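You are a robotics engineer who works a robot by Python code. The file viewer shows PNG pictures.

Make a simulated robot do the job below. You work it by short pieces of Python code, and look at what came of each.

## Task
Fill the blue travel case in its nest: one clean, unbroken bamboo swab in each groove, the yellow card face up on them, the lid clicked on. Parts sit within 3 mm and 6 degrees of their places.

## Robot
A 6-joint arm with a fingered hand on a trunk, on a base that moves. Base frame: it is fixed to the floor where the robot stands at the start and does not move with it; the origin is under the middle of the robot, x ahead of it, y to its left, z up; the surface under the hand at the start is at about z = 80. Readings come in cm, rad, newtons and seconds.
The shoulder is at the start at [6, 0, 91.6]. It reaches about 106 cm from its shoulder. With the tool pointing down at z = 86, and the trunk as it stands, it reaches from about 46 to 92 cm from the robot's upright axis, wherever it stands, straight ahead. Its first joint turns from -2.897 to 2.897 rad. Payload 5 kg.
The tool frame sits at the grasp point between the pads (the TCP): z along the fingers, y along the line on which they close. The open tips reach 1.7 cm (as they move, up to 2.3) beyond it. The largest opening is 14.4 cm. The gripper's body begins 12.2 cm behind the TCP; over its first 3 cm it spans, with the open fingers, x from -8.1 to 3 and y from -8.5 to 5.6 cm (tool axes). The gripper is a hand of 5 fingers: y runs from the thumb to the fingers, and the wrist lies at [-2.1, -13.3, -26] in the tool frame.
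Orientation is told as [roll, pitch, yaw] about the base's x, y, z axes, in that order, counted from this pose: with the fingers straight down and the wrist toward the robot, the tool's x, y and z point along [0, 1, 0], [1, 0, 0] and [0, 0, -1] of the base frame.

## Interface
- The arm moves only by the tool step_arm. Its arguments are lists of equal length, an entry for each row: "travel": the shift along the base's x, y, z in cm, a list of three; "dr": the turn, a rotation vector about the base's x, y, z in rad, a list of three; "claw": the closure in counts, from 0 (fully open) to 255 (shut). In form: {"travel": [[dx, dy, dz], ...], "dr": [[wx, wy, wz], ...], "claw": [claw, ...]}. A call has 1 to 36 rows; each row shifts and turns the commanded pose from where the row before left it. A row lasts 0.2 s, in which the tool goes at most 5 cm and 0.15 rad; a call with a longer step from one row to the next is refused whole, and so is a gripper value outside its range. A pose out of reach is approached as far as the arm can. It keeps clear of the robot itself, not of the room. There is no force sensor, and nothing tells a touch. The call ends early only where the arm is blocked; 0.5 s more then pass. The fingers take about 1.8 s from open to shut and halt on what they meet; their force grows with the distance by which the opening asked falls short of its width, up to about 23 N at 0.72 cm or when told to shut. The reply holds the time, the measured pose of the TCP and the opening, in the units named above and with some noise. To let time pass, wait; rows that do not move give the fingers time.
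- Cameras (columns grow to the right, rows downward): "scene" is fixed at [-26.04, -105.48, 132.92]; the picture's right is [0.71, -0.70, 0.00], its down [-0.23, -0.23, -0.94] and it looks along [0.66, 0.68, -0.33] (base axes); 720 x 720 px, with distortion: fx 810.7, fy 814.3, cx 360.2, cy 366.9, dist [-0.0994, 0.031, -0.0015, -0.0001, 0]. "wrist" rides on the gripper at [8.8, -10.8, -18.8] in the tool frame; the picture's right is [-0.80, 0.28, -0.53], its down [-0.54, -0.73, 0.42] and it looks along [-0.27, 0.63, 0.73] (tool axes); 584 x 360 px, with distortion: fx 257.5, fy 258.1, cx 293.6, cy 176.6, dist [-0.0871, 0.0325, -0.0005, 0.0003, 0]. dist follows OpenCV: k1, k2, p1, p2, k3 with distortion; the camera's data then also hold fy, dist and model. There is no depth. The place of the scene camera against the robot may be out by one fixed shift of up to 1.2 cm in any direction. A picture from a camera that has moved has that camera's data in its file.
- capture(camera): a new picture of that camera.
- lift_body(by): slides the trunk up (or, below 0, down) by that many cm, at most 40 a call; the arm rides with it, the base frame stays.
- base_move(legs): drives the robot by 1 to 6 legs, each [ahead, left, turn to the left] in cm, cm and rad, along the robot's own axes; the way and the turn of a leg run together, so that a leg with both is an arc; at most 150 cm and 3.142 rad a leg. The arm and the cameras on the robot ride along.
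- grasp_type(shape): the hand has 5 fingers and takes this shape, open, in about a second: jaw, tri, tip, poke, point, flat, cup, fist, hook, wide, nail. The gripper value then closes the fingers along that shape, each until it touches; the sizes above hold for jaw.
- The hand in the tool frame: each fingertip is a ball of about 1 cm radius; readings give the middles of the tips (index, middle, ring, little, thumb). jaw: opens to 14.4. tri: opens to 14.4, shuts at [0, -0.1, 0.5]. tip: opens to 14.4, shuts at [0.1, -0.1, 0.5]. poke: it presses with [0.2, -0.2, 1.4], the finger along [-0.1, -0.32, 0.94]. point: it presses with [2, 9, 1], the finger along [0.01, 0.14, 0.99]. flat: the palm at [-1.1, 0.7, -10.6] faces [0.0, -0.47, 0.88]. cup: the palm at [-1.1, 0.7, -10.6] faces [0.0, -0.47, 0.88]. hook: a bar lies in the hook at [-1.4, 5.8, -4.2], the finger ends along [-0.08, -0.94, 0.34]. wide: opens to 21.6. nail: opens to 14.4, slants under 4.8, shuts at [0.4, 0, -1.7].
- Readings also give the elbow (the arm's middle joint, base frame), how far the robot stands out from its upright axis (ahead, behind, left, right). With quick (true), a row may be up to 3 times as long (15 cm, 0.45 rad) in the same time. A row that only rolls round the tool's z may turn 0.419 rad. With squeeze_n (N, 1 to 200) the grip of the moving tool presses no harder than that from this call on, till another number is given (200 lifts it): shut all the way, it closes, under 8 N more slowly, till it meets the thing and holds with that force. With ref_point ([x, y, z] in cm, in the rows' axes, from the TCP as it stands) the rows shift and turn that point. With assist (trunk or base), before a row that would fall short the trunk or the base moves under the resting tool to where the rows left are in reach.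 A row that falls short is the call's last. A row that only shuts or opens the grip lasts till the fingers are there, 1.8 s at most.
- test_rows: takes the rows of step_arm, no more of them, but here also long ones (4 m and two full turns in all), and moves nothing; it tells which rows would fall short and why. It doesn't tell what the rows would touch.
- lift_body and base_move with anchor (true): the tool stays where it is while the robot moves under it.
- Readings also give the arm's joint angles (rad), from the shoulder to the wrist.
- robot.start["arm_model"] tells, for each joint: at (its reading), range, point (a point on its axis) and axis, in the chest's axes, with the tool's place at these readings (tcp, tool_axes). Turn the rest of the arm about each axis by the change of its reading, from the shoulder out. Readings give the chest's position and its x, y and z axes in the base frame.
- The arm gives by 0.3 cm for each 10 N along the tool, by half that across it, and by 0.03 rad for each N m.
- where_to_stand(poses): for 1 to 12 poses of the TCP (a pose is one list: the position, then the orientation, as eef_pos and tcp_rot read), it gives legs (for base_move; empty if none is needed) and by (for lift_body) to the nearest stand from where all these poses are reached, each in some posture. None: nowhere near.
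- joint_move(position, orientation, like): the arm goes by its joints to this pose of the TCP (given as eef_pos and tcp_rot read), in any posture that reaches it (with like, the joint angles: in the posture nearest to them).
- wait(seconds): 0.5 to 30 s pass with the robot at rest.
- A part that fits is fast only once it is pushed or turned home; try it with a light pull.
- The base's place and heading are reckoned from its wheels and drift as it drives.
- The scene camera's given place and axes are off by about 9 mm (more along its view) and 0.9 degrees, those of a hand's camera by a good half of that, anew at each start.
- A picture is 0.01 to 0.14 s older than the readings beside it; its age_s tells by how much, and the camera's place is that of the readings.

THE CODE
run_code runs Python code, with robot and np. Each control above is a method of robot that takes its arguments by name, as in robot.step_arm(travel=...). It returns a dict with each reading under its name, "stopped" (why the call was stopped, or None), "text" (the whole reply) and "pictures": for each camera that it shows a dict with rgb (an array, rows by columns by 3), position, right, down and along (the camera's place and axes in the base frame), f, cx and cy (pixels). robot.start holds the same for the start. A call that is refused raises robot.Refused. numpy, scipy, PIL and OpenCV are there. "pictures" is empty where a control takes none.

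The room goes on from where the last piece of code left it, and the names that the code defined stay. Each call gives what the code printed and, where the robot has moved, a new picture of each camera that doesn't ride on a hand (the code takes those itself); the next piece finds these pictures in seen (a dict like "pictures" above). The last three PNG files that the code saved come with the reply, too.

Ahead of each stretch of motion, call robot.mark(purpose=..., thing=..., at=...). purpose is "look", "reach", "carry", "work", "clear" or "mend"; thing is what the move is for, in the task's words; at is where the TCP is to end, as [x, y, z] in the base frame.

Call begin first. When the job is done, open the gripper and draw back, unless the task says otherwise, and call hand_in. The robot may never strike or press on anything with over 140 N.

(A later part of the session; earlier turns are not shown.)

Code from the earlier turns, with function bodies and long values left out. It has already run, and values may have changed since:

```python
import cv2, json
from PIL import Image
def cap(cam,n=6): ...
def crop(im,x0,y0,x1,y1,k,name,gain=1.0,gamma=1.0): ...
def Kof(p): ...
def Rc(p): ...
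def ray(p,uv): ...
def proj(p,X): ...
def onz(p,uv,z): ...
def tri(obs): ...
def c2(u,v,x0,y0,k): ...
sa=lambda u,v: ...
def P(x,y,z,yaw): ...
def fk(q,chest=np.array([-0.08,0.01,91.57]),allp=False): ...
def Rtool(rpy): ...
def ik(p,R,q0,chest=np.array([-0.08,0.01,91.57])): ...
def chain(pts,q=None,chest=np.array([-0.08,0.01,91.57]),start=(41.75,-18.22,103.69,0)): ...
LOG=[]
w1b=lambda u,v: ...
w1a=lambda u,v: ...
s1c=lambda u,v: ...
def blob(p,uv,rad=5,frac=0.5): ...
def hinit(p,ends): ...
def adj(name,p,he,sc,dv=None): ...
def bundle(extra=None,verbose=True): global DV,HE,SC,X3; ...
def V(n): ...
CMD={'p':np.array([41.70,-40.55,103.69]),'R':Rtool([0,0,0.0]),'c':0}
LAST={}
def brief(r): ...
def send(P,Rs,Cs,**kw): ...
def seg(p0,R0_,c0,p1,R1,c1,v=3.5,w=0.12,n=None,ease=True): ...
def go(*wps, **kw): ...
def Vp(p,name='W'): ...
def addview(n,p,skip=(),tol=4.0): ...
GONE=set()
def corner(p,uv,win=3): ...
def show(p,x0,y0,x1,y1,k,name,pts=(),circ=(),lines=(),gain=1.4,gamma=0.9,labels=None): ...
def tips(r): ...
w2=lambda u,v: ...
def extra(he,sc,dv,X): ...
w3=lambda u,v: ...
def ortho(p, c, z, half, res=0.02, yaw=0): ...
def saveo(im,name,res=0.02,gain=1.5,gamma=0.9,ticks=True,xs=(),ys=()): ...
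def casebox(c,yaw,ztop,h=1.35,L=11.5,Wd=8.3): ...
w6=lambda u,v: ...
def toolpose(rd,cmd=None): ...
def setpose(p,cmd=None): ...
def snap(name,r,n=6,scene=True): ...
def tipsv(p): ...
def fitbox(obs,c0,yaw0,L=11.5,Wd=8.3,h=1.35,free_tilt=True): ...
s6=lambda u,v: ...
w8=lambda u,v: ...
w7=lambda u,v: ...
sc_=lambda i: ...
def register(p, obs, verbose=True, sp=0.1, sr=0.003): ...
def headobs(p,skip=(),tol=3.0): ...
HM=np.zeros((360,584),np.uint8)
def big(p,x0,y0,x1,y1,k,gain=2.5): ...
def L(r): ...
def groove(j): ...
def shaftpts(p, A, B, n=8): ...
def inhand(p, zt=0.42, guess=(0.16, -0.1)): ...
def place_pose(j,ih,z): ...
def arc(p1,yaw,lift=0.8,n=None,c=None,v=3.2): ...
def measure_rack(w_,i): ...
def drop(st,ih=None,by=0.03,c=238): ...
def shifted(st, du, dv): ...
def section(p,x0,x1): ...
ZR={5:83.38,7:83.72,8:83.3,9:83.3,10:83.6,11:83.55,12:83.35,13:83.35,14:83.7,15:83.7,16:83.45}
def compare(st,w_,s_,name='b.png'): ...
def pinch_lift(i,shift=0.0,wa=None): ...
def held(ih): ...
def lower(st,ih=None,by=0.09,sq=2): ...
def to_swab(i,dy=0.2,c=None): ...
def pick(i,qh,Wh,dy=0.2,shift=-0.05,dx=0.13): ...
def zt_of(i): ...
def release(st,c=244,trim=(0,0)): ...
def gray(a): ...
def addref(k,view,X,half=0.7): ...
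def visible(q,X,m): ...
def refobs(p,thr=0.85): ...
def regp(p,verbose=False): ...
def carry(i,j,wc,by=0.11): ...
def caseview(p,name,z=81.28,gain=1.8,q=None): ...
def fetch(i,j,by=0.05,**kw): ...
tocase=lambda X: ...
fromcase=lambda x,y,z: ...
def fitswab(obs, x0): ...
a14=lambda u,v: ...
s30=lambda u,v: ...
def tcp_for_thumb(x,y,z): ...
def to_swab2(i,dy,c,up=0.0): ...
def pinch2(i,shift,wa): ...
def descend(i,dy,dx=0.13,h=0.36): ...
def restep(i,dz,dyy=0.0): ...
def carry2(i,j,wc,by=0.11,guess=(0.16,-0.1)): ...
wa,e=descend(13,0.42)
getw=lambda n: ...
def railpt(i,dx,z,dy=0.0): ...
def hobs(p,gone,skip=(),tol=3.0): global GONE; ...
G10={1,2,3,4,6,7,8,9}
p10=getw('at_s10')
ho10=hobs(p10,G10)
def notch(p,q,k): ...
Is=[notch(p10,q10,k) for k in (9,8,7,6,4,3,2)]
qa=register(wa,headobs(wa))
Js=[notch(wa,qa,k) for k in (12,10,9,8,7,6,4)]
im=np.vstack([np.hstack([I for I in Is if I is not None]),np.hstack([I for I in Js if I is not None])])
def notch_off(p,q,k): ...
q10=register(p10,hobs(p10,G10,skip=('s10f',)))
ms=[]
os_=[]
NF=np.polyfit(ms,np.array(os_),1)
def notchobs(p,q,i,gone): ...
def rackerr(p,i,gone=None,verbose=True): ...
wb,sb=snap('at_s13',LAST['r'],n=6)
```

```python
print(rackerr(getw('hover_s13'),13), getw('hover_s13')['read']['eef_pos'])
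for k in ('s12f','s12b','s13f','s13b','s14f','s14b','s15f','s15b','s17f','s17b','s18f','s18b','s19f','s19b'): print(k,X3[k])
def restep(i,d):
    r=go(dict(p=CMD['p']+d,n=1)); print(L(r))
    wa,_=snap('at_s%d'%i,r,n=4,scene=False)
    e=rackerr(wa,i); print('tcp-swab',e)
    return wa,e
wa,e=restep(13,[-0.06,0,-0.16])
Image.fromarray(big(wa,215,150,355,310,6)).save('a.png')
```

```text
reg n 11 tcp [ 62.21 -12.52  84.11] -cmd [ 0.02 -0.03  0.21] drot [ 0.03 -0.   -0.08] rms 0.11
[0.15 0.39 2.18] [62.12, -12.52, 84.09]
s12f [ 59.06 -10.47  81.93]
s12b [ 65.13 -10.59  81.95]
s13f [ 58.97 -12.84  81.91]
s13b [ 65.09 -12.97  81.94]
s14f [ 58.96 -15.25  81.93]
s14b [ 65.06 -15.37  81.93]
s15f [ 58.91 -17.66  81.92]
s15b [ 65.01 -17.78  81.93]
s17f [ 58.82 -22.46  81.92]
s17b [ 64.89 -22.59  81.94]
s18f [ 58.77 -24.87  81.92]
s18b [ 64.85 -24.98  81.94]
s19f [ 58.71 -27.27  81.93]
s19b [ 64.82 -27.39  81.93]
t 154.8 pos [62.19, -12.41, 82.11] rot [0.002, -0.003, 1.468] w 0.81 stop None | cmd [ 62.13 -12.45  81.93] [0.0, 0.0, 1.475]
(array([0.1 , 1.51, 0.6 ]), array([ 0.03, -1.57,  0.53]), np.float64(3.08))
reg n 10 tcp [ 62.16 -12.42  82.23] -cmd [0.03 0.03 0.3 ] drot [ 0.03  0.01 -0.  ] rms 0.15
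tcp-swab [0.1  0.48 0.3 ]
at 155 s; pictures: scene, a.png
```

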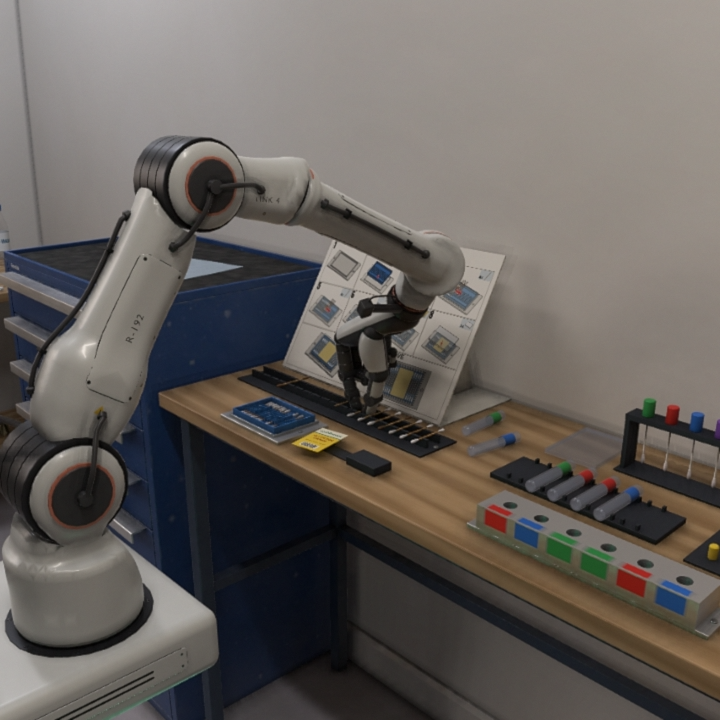

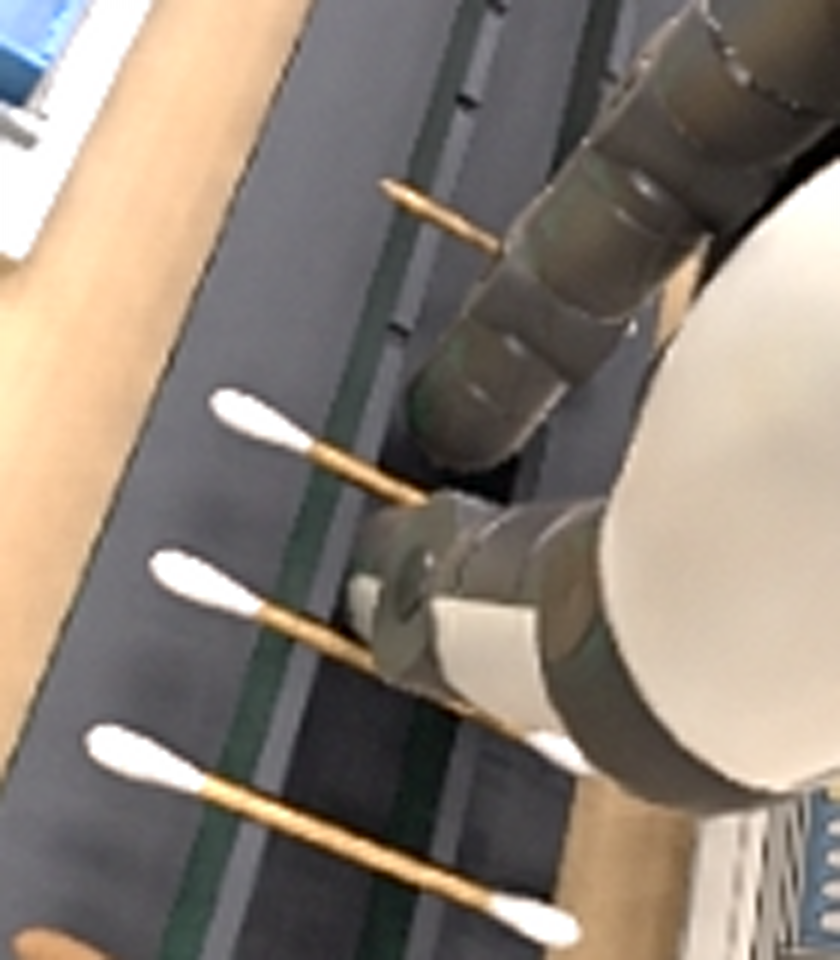

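```python
def pinch2(i,shift,wa,dz=0.0):
    r=go(dict(p=CMD['p']+[0,shift,dz],c=255,n=1),dict(n=3),squeeze_n=4); print(L(r))
    wb_,_=snap('pinch_s%d'%i,r,n=2,scene=False)
    try: ZT[i]=float(rackerr(wb_,i)[2]); print('zt',ZT[i])
    except Exception as ex: print(ex); ZT[i]=0.36
    robot.mark(purpose='carry',thing='bamboo swab',at=(CMD['p']+[0,0,2]).round(2).tolist())
    r=go(dict(p=CMD['p']+[0,0,0.4],n=1),dict(p=CMD['p']+[0,0,2.1],n=2,ease=False),squeeze_n=2); print(L(r))
    wc,sc2=snap('lift_s%d'%i,r,n=4)
    Image.fromarray(np.hstack([big(p,235,170,335,290,5) for p in(wa,wb_,wc)])).save('a.png')
    ih=inhand(wc);print(ih)
    return ih,wc,sc2
ZT={}
def zt_of(i): return float(np.clip(ZT.get(i,0.36),0.28,0.45))
ih,wc,sc2=pinch2(13,-0.23,wa,dz=0.07)
print(held(ih))
```

```text
t 156.0 pos [62.13, -12.73, 82.05] rot [0.002, -0.001, 1.468] w 0.12 stop None | cmd [ 62.13 -12.68  82.  ] [0.0, 0.0, 1.475]
(array([0.22, 0.78, 0.6 ]), array([ 0.03, -1.16,  0.42]), np.float64(1.94))
reg n 11 tcp [ 62.08 -12.69  82.24] -cmd [-0.05 -0.02  0.24] drot [-0.04 -0.01 -0.1 ] rms 0.16
zt 0.3101449694585199
t 157.1 pos [62.1, -12.68, 84.38] rot [0.0, -0.001, 1.468] w 0.02 stop None | cmd [ 62.13 -12.68  84.1 ] [0.0, 0.0, 1.475]
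(array([0.22, 0.78, 0.6 ]), array([ 0.03, -1.16,  0.42]), np.float64(1.94))
{'c': array([ 0.03, -0.07,  0.42]), 'ax': array([ 1.  , -0.08,  0.  ]), 'head': array([ 3.07, -0.31,  0.42]), 'uv': array([258.8, 216.5]), 'ang': np.float64(-4.532080808635057), 'n': 8}
True
at 157 s; pictures: scene, a.png
```

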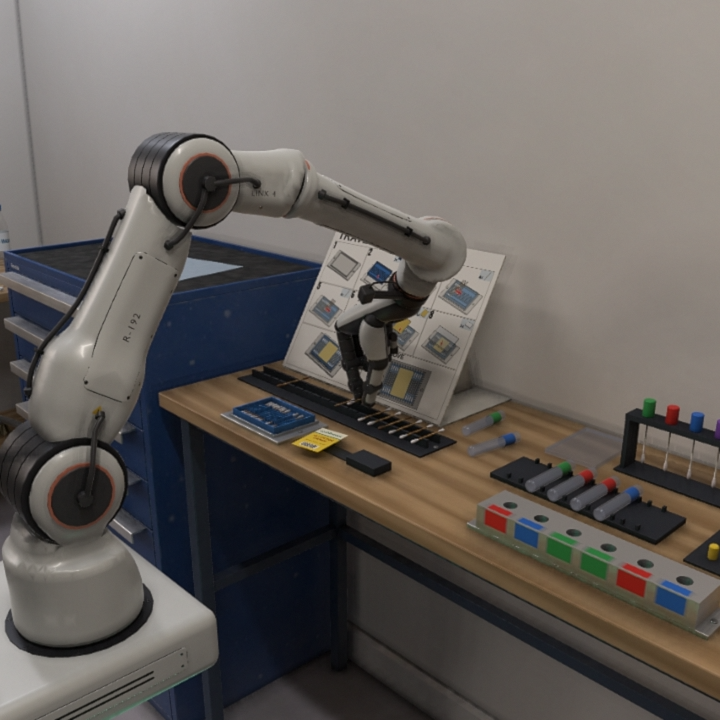

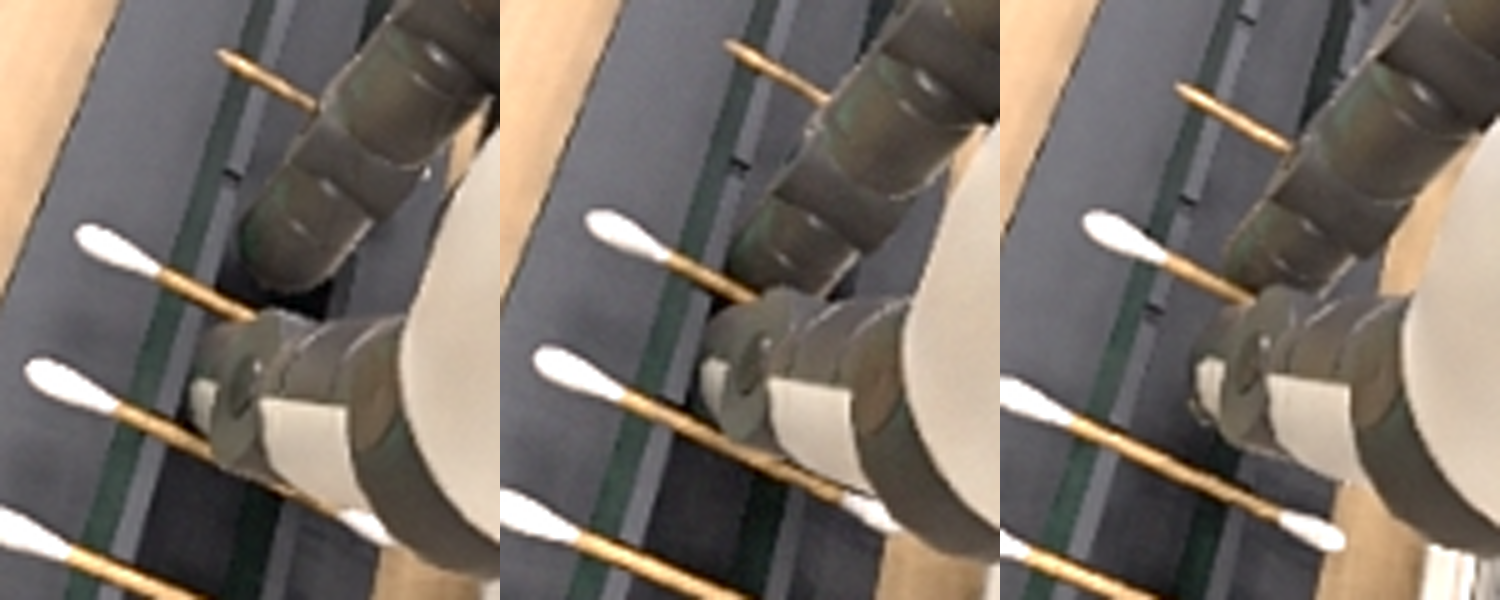

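```python
st=carry2(13,15,wc,by=0.05); _=lower(st,by=0.04)
```

```text
zt 0.31 c [ 0.06 -0.13  0.31] ang -4.5
t 158.5 pos [50.2, -8.07, 84.46] rot [-0.002, 0.001, 1.468] w 0.02 stop None | cmd [50.21 -7.95 84.3 ] [0.0, 0.0, 1.469]
(array([0.22, 0.78, 0.6 ]), array([ 0.03, -1.16,  0.42]), np.float64(1.94))
reg n 6 tcp [50.18 -8.   84.44] -cmd [-0.03 -0.05  0.14] drot [-0.01 -0.08  0.1 ] rms 0.6
swab-groove [ 0. -0.]
corr [-0.    0.04] -0.1
t 159.2 pos [50.18, -8.08, 83.98] rot [0.001, -0.001, 1.47] w 0.02 stop None | cmd [50.21 -7.91 83.62] [0.0, 0.0, 1.469]
(array([0.22, 0.78, 0.6 ]), array([ 0.03, -1.16,  0.42]), np.float64(1.94))
reg n 6 tcp [50.15 -7.92 83.83] -cmd [-0.06 -0.01  0.21] drot [-0.01 -0.07  0.08] rms 0.49
swab-groove [-0.03  0.08  2.12]
at 159 s; pictures: scene, b.png
```

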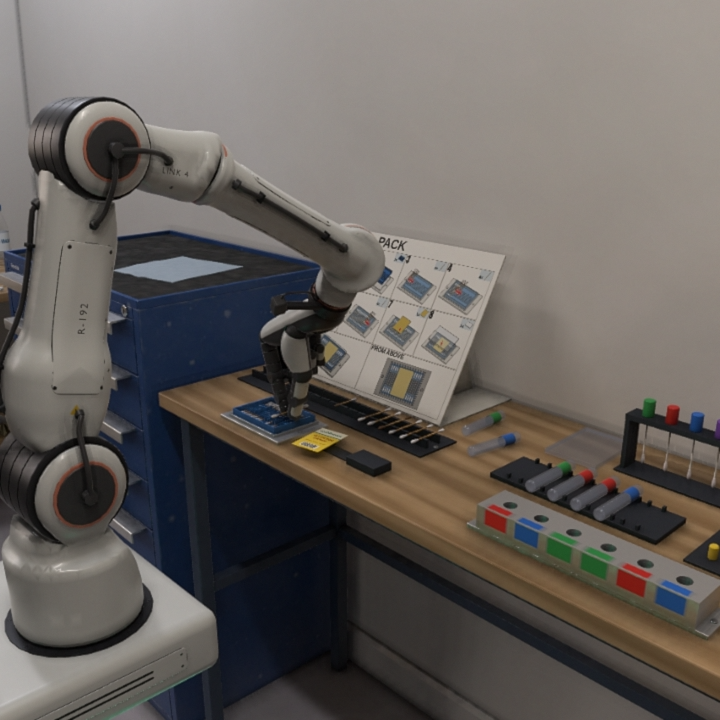

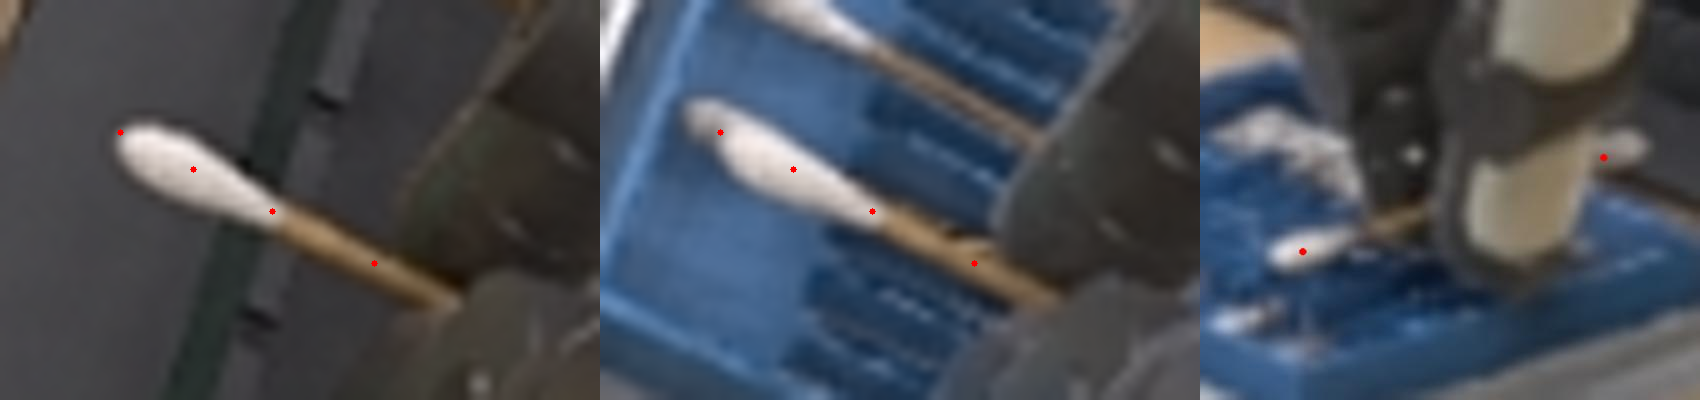

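```python
_=release(st,c=239)
```

```text
t 160.7 pos [50.2, -8.08, 84.02] rot [0.003, 0.001, 1.469] w 0.72 stop None | cmd [50.21 -7.91 83.62] [0.0, 0.0, 1.469]
(array([0.07, 1.47, 0.58]), array([ 0.03, -1.68,  0.34]), np.float64(3.15))
at 161 s; pictures: scene, c.png
```

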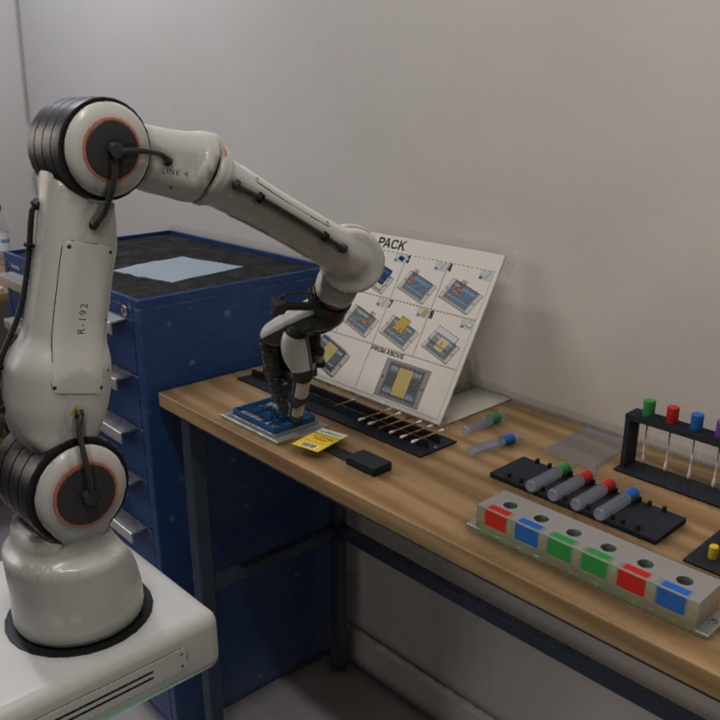

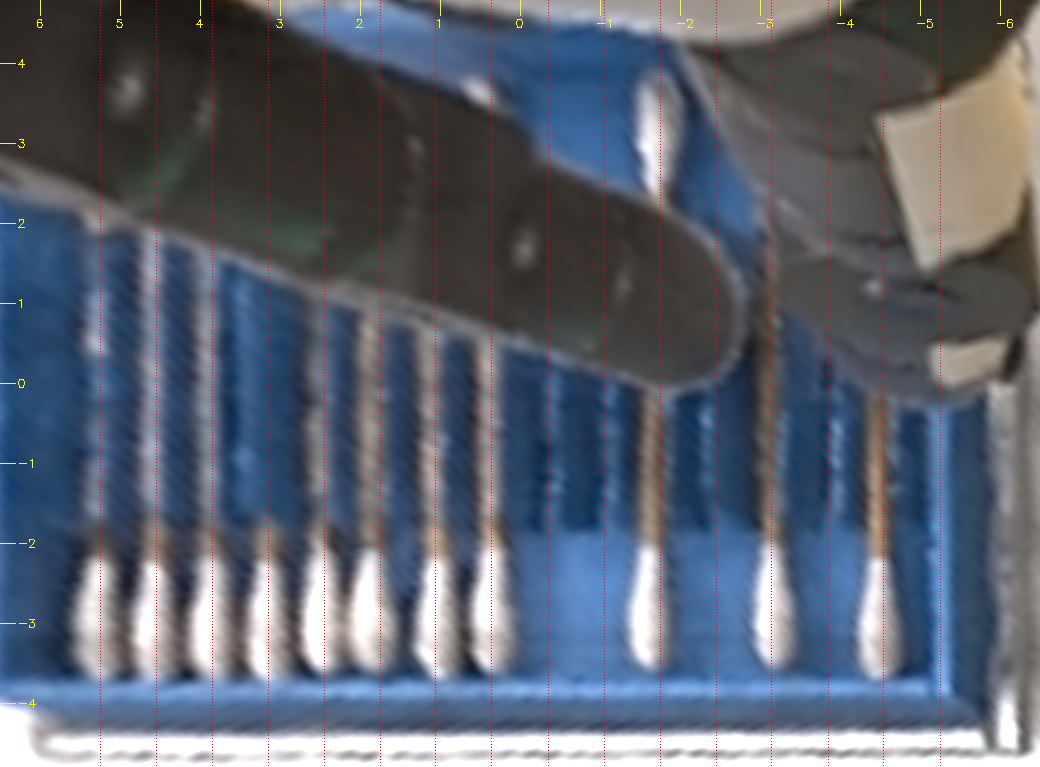

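```python
def descend(i,dy,dx=0.13,hz=0.12):
    line=62.64+(sc_(i)[1]-15.87)*(62.64-61.77)/43.2
    tgt=np.array([line+dx,sc_(i)[1]+dy+0.02,81.93+hz])
    robot.mark(purpose='reach',thing='bamboo swab',at=tgt.round(2).tolist())
    r=go(dict(p=tgt+[0,0,1.2],n=1),dict(p=tgt,n=3),squeeze_n=4); print(L(r))
    wa,_=snap('at_s%d'%i,r,n=4,scene=False)
    e=rackerr(wa,i); print('tcp-swab',e)
    return wa,e
Wh=to_swab2(14,0.42,239)
qh=measure_rack(Wh,14); print(rackerr(Wh,14))
wa,e=descend(14,0.42)
Image.fromarray(big(wa,215,150,355,310,6)).save('a.png')
```

```text
[[50.98, -8.36, 84.72], [54.76, -10.57, 85.05], [57.6, -12.23, 85.11], [60.21, -13.76, 84.61], [62.14, -14.89, 83.9]] [np.float64(239.0), np.float64(239.0), np.float64(239.0), np.float64(239.0), np.float64(239.0)]
t 162.7 pos [62.13, -14.91, 84.09] rot [0.003, 0.001, 1.469] w 0.72 stop None | cmd [ 62.14 -14.89  83.9 ] [0.0, 0.0, 1.475]
(array([0.07, 1.47, 0.58]), array([ 0.  , -1.48,  0.39]), np.float64(2.95))
reg n 4 tcp [ 62.12 -14.9   84.05] -cmd [-0.02 -0.01  0.15] drot [-0.   -0.03 -0.07] rms 0.21
  s14f [-0.03 -0.04]
  s15b [-0.03  0.03]
  s15f [0. 0.]
reg n 11 tcp [ 62.1  -14.91  84.09] -cmd [-0.04 -0.01  0.19] drot [-0.02 -0.02 -0.06] rms 0.16
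[0.09 0.41 2.16]
t 164.0 pos [62.24, -15.01, 82.37] rot [0.001, 0.0, 1.469] w 0.72 stop None | cmd [ 62.14 -14.87  82.05] [0.0, 0.0, 1.475]
(array([0.07, 1.47, 0.58]), array([ 0.  , -1.58,  0.38]), np.float64(3.05))
reg n 10 tcp [ 62.17 -14.83  82.37] -cmd [0.03 0.04 0.32] drot [ 0.05  0.02 -0.02] rms 0.29
tcp-swab [0.16 0.48 0.44]
at 164 s; pictures: scene, a.png
```

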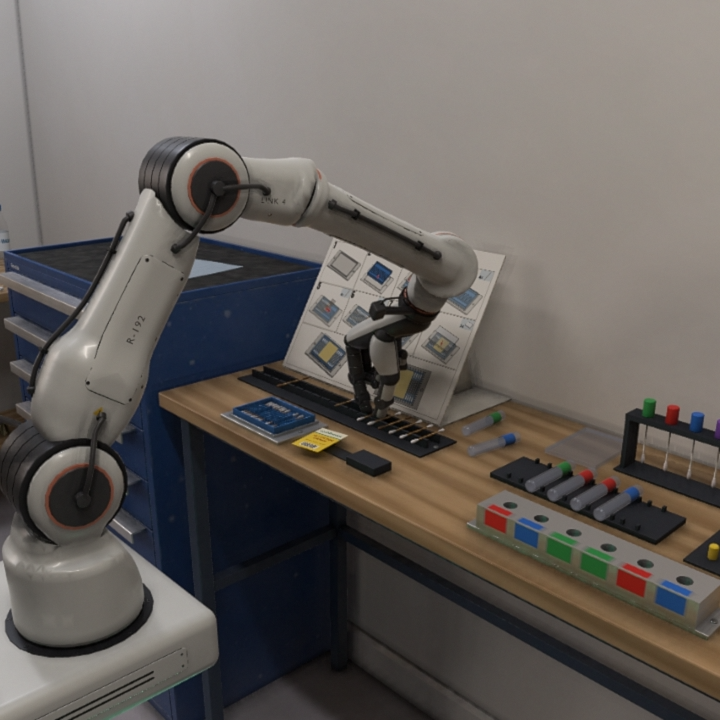

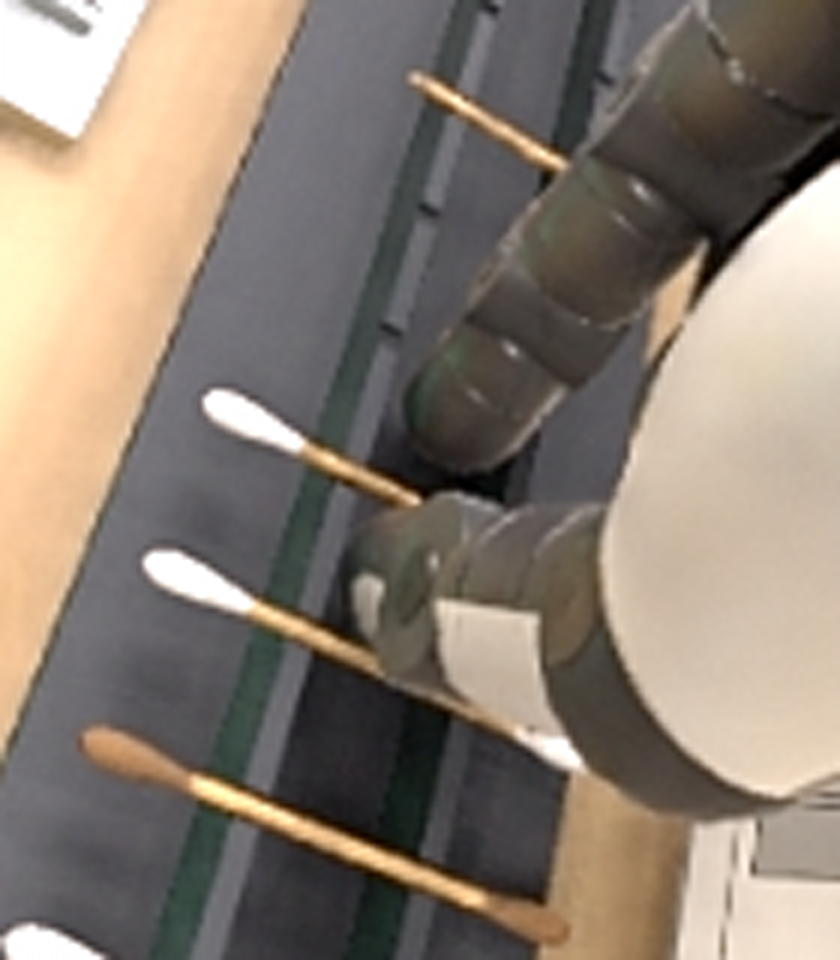

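```python
ih,wc,sc2=pinch2(14,-0.23,wa,dz=-0.03)
print(held(ih))
```

```text
t 165.3 pos [62.21, -15.12, 82.26] rot [0.001, 0.0, 1.467] w 0.0 stop None | cmd [ 62.14 -15.1   82.02] [0.0, 0.0, 1.475]
(array([0.26, 0.85, 0.62]), array([ 0.  , -1.19,  0.39]), np.float64(2.04))
reg n 11 tcp [ 62.11 -15.1   82.3 ] -cmd [-0.03  0.    0.28] drot [ 0.01  0.01 -0.07] rms 0.16
zt 0.3665581282323558
t 166.4 pos [62.14, -15.0, 84.4] rot [0.0, 0.0, 1.467] w 0.0 stop None | cmd [ 62.14 -15.1   84.12] [0.0, 0.0, 1.475]
(array([0.16, 0.94, 0.61]), array([-0.01, -1.07,  0.38]), np.float64(2.01))
{'c': array([ 0.12, -0.06,  0.42]), 'ax': array([ 1.  , -0.08,  0.  ]), 'head': array([ 3.16, -0.31,  0.42]), 'uv': array([257.92, 215.88]), 'ang': np.float64(-4.606561338418908), 'n': 8}
True
at 166 s; pictures: scene, a.png
```

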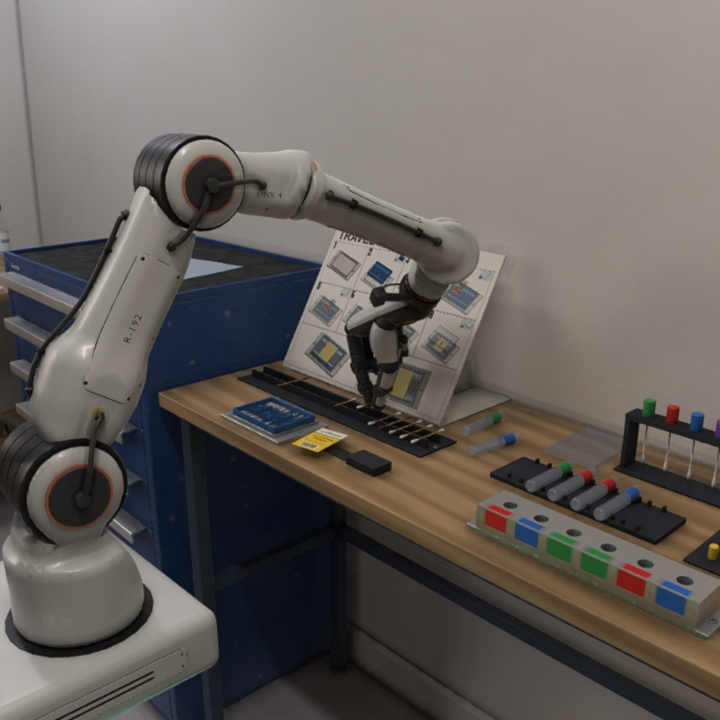

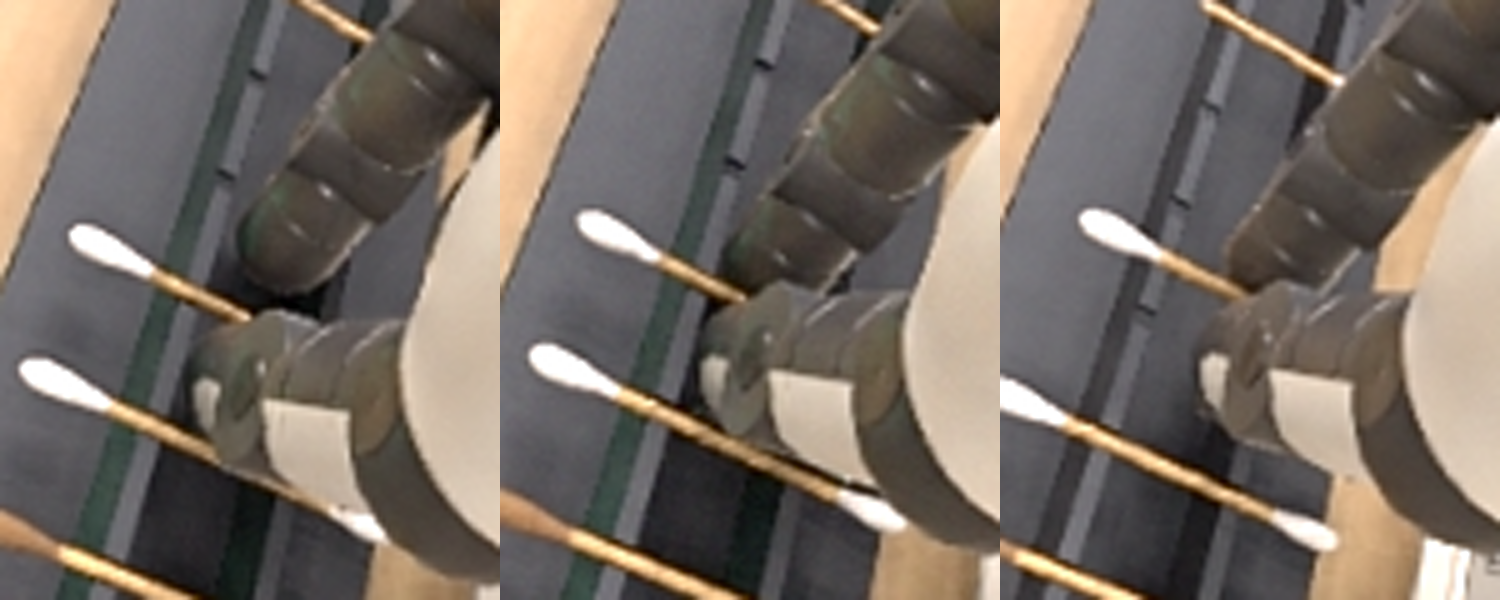

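```python
st=carry2(14,16,wc,by=0.10); _=lower(st,by=0.07)
```

```text
zt 0.37 c [ 0.14 -0.09  0.37] ang -4.6
t 168.0 pos [50.4, -8.63, 84.63] rot [0.0, 0.0, 1.467] w 0.06 stop None | cmd [50.27 -8.65 84.3 ] [0.0, 0.0, 1.468]
(array([0.16, 0.94, 0.61]), array([ 0.03, -1.21,  0.47]), np.float64(2.15))
reg n 5 tcp [50.31 -8.54 84.55] -cmd [0.04 0.11 0.25] drot [ 0.02 -0.01  0.01] rms 0.69
swab-groove [0.07 0.21]
corr [-0.07 -0.14] -0.0
t 168.6 pos [50.25, -8.77, 83.64] rot [0.001, 0.0, 1.467] w 0.06 stop None | cmd [50.21 -8.77 83.37] [0.0, 0.0, 1.468]
(array([0.16, 0.94, 0.61]), array([ 0.03, -1.21,  0.47]), np.float64(2.15))
reg n 5 tcp [50.22 -8.69 83.68] -cmd [0.01 0.08 0.31] drot [ 0.06 -0.01 -0.01] rms 0.61
swab-groove [-0.02  0.06  1.91]
at 169 s; pictures: scene, b.png
```

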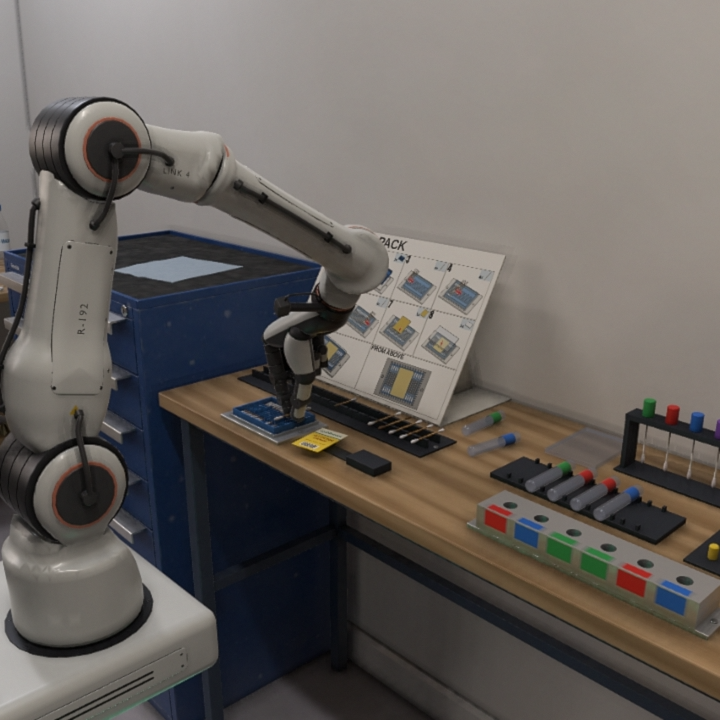

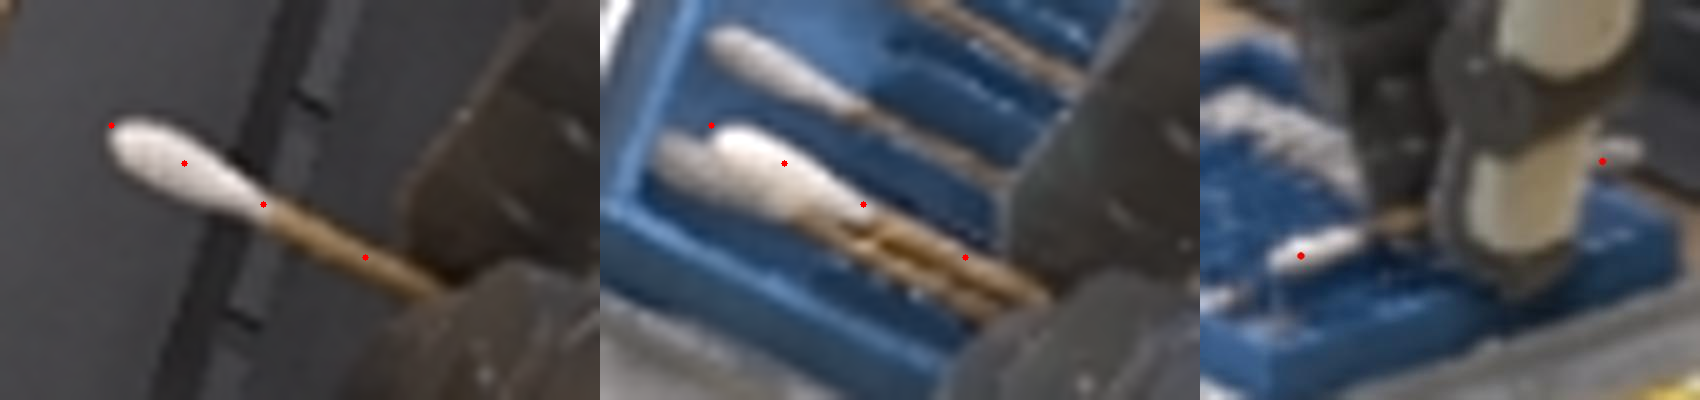

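```python
_=release(st,c=239)
```

```text
t 170.0 pos [50.25, -8.76, 83.68] rot [0.001, 0.0, 1.467] w 0.79 stop None | cmd [50.21 -8.77 83.37] [0.0, 0.0, 1.468]
(array([0.1 , 1.5 , 0.59]), array([-0.06, -1.63,  0.47]), np.float64(3.13))
at 170 s; pictures: scene, c.png
```

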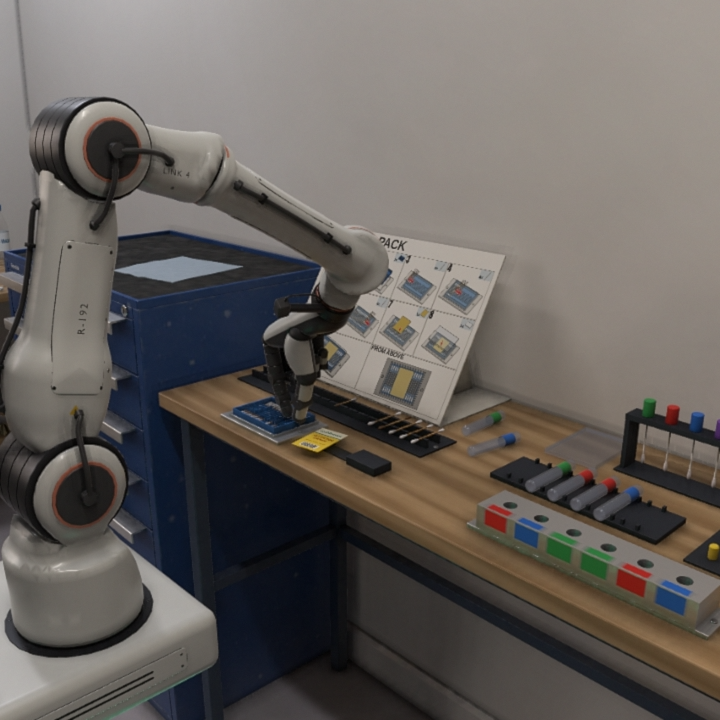

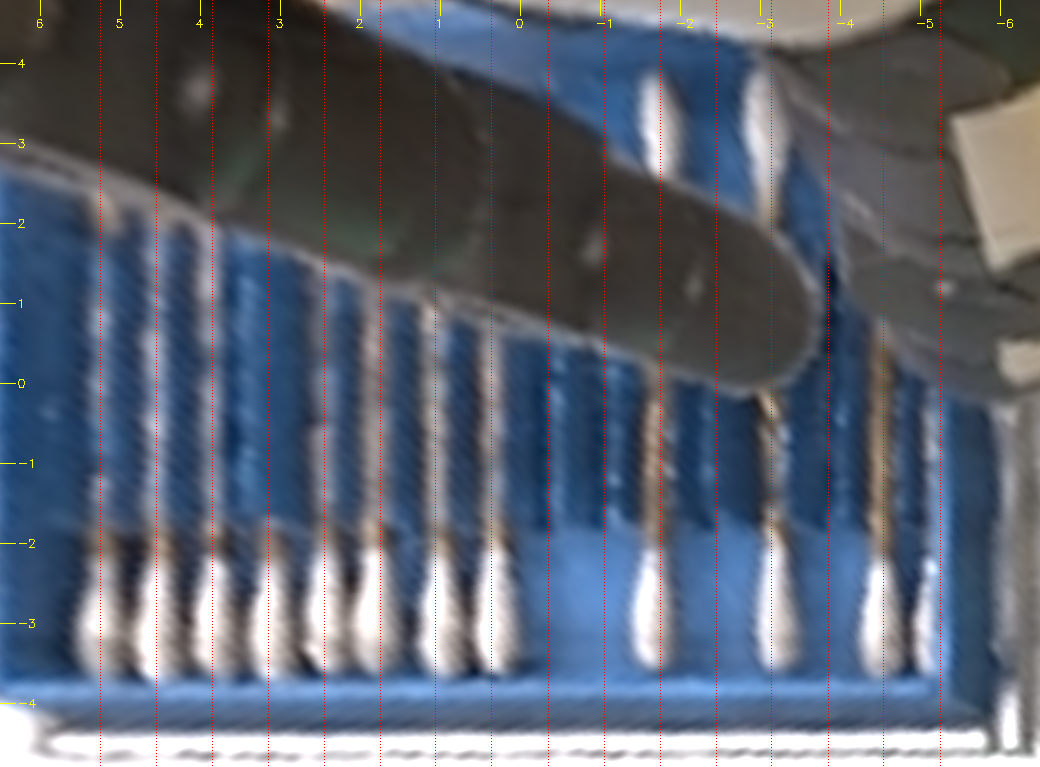

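```python
Wh=to_swab2(15,0.42,239,up=0.9)
qh=measure_rack(Wh,15); print(rackerr(Wh,15))
wa,e=descend(15,0.42,hz=0.10)
Image.fromarray(big(wa,215,150,355,310,6)).save('a.png')
```

```text
[[50.21, -8.77, 84.27], [52.13, -10.15, 84.64], [54.74, -12.02, 84.88], [57.57, -14.05, 84.8], [60.17, -15.92, 84.39], [62.09, -17.3, 83.9]] [239, np.float64(239.0), np.float64(239.0), np.float64(239.0), np.float64(239.0), np.float64(239.0)]
t 171.7 pos [62.14, -17.3, 84.25] rot [0.006, -0.002, 1.471] w 0.79 stop None | cmd [ 62.09 -17.3   83.9 ] [0.0, 0.0, 1.475]
(array([0.1 , 1.5 , 0.59]), array([-0.06, -1.63,  0.47]), np.float64(3.13))
reg n 4 tcp [ 62.04 -17.27  84.14] -cmd [-0.05  0.03  0.24] drot [-0.01 -0.01  0.01] rms 0.17
  s15f [-0.07 -0.04]
reg n 12 tcp [ 62.01 -17.29  84.28] -cmd [-0.08  0.01  0.38] drot [ 0.09  0.02 -0.06] rms 0.13
[0.05 0.43 2.35]
t 172.9 pos [62.17, -17.27, 82.44] rot [0.005, 0.0, 1.47] w 0.84 stop None | cmd [ 62.09 -17.28  82.03] [0.0, 0.0, 1.475]
(array([0.1 , 1.5 , 0.59]), array([-0.06, -1.63,  0.47]), np.float64(3.13))
reg n 12 tcp [ 62.04 -17.23  82.36] -cmd [-0.05  0.05  0.33] drot [-0.   -0.   -0.06] rms 0.13
tcp-swab [0.08 0.49 0.43]
at 173 s; pictures: scene, a.png
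```

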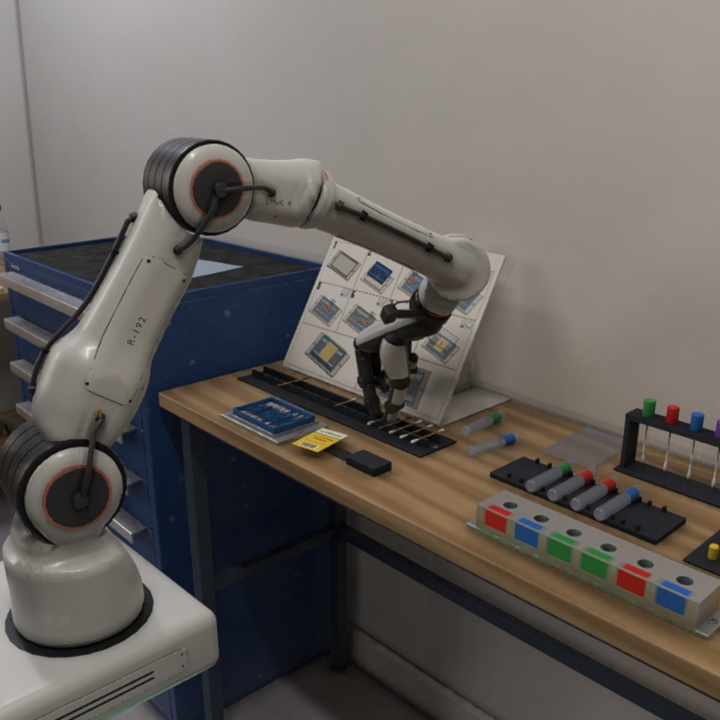

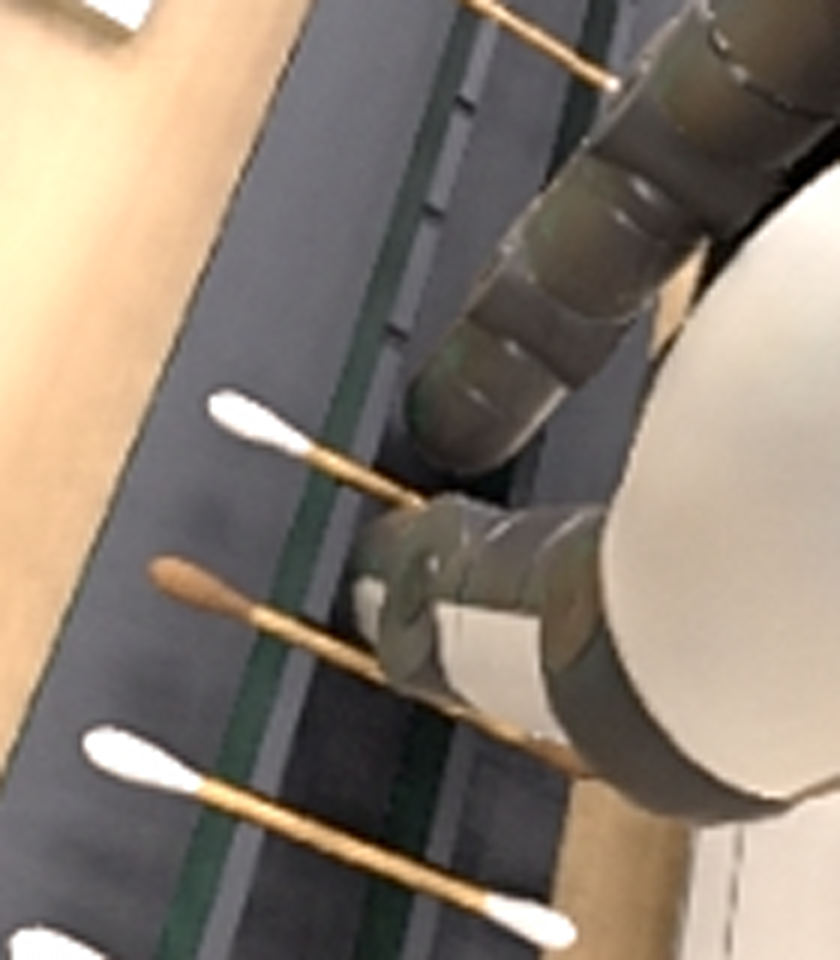

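```python
ih,wc,sc2=pinch2(15,-0.24,wa,dz=-0.04)
print(held(ih))
if held(ih):
    st=carry2(15,14,wc,by=0.0); _=lower(st,by=0.05)
```

```text
t 174.4 pos [62.15, -17.47, 82.32] rot [0.002, -0.001, 1.469] w 0.0 stop None | cmd [ 62.09 -17.52  81.99] [0.0, 0.0, 1.475]
(array([0.22, 0.44, 0.56]), array([-0.03, -1.29,  0.41]), np.float64(1.73))
reg n 13 tcp [ 62.05 -17.48  82.34] -cmd [-0.04  0.03  0.35] drot [-0.01 -0.06 -0.1 ] rms 0.11
zt 0.406232380978679
t 175.5 pos [62.1, -17.51, 84.25] rot [0.0, 0.0, 1.468] w 0.0 stop None | cmd [ 62.09 -17.52  84.09] [0.0, 0.0, 1.475]
(array([0.22, 0.44, 0.56]), array([ 0.02, -1.45,  0.45]), np.float64(1.89))
{'c': array([ 0.15, -0.44,  0.42]), 'ax': array([ 1.  , -0.09,  0.  ]), 'head': array([ 3.18, -0.71,  0.42]), 'uv': array([255.92, 219.63]), 'ang': np.float64(-5.187806824970155), 'n': 8}
False
at 175 s; pictures: scene, a.png
```

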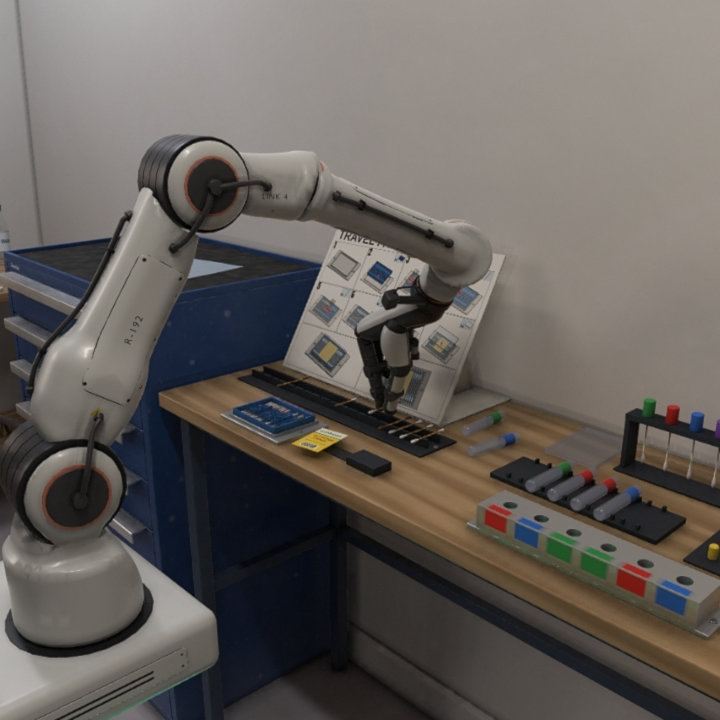

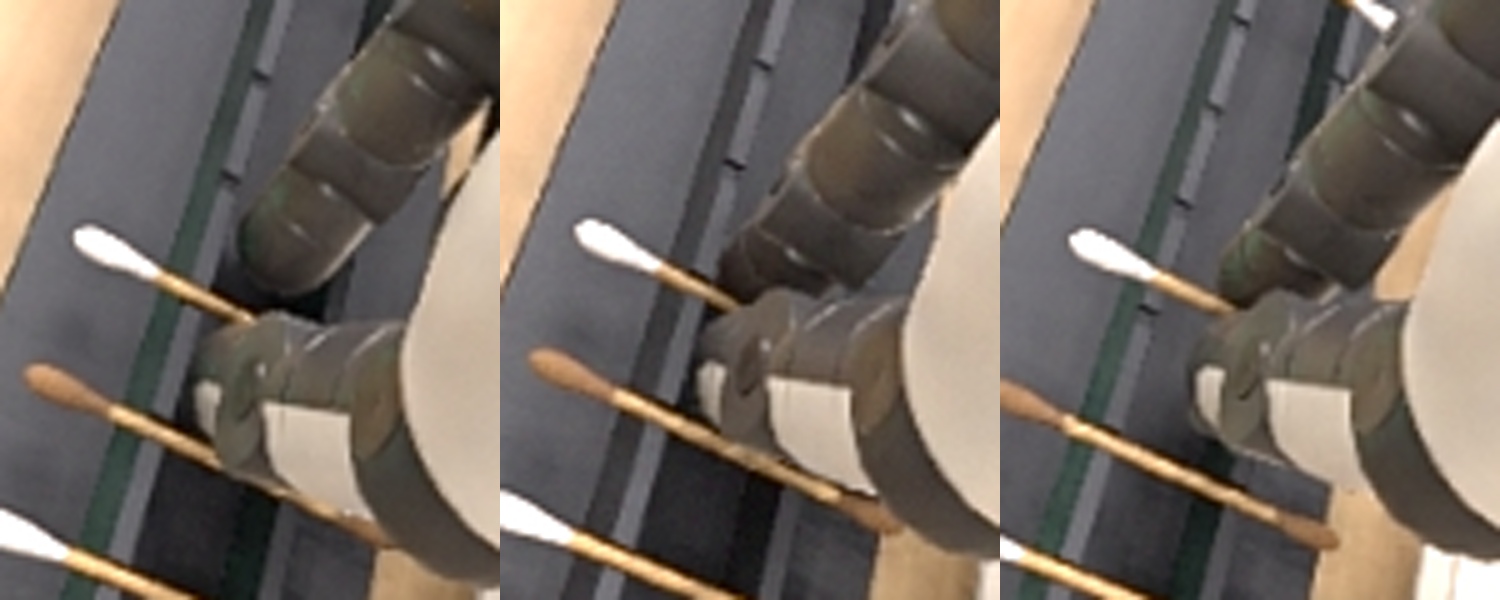

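```python
wc2,_=snap('lift_s15b',LAST['r'],n=4,scene=False)
print(inhand(wc2,0.40,guess=(0.15,-0.44)))
ZR[10]=83.55
st=carry2(15,10,wc2,by=-0.03,guess=(0.15,-0.44)); _=lower(st,by=0.02)
```

```text
{'c': array([ 0.15, -0.45,  0.4 ]), 'ax': array([ 1.  , -0.09,  0.  ]), 'head': array([ 3.19, -0.72,  0.4 ]), 'uv': array([255.91, 219.61]), 'ang': np.float64(-5.122078504192796), 'n': 8}
zt 0.41 c [ 0.15 -0.45  0.41] ang -5.1
t 177.2 pos [50.48, -4.24, 84.65] rot [0.003, 0.001, 1.457] w 0.0 stop None | cmd [50.43 -4.23 84.3 ] [0.0, 0.0, 1.458]
(array([0.33, 0.39, 0.52]), array([-0.03, -1.07,  0.54]), np.float64(1.46))
reg n 5 tcp [50.41 -4.14 84.59] -cmd [-0.01  0.09  0.29] drot [-0.01  0.05 -0.01] rms 0.46
swab-groove [0.02 0.06]
corr [-0.02 -0.04] -0.0
t 180.8 pos [50.34, -4.24, 83.85] rot [0.007, 0.001, 1.459] w 0.0 stop None | cmd [50.41 -4.26 83.47] [0.0, 0.0, 1.458]
(array([0.33, 0.39, 0.52]), array([-0.03, -1.07,  0.54]), np.float64(1.46))
reg n 3 tcp [50.4  -4.18 83.8 ] -cmd [-0.01  0.08  0.33] drot [ 0.03  0.01 -0.1 ] rms 0.26
swab-groove [-0.    0.02  2.  ]
at 183 s; pictures: scene, b.png
```

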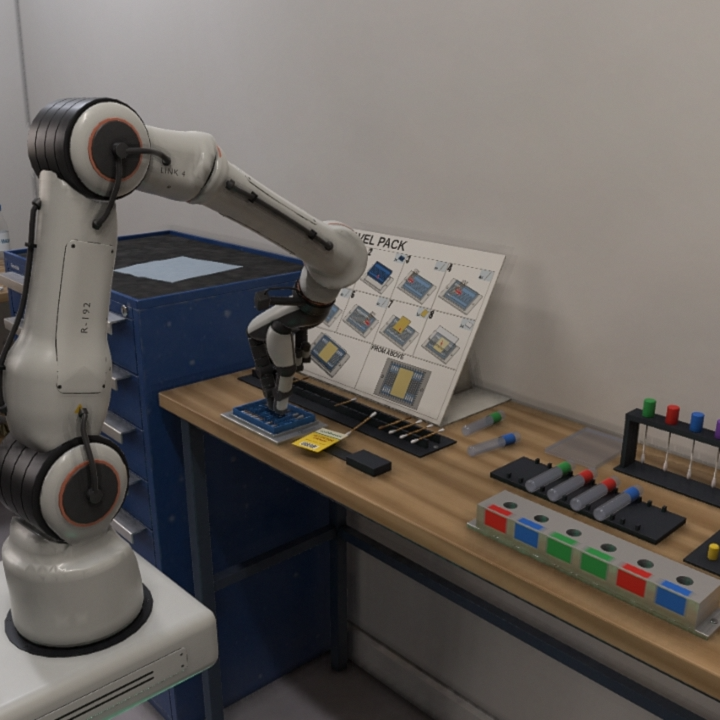

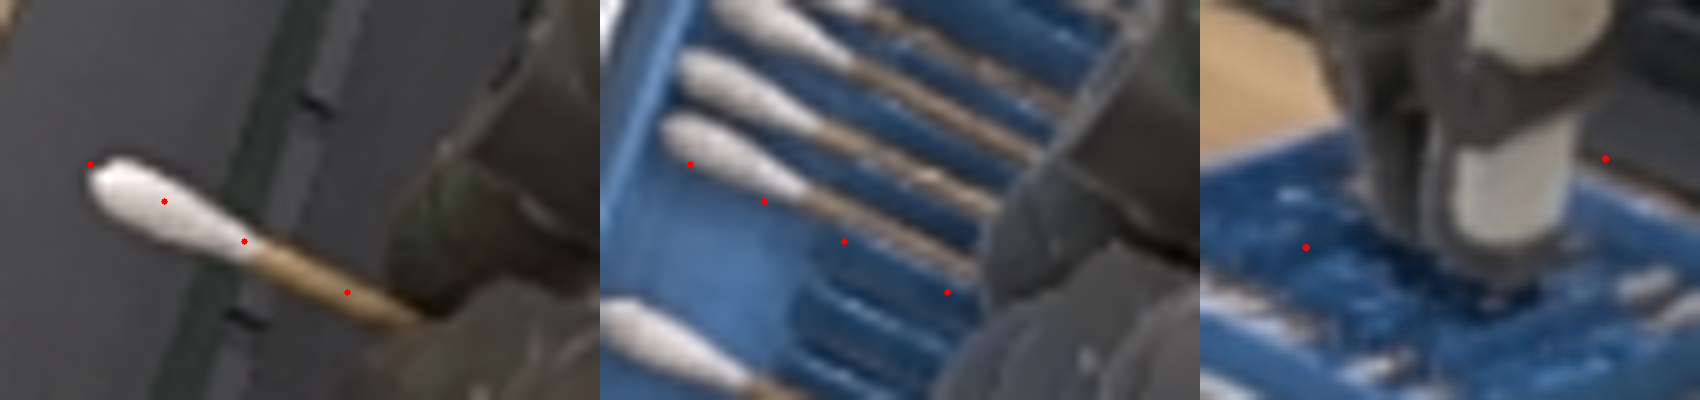

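```python
w,s=snap('lost15',LAST['r'],n=8)
Image.fromarray(big(s,290,390,450,480,7,gain=1.6)).save('b.png')
Image.fromarray(big(w,0,0,584,360,2,gain=1.8)).save('a.png')
Image.fromarray(big(st['w'],0,0,584,360,2,gain=1.8)).save('c.png')
```

```text
at 188 s; pictures: b.png, a.png, c.png
```

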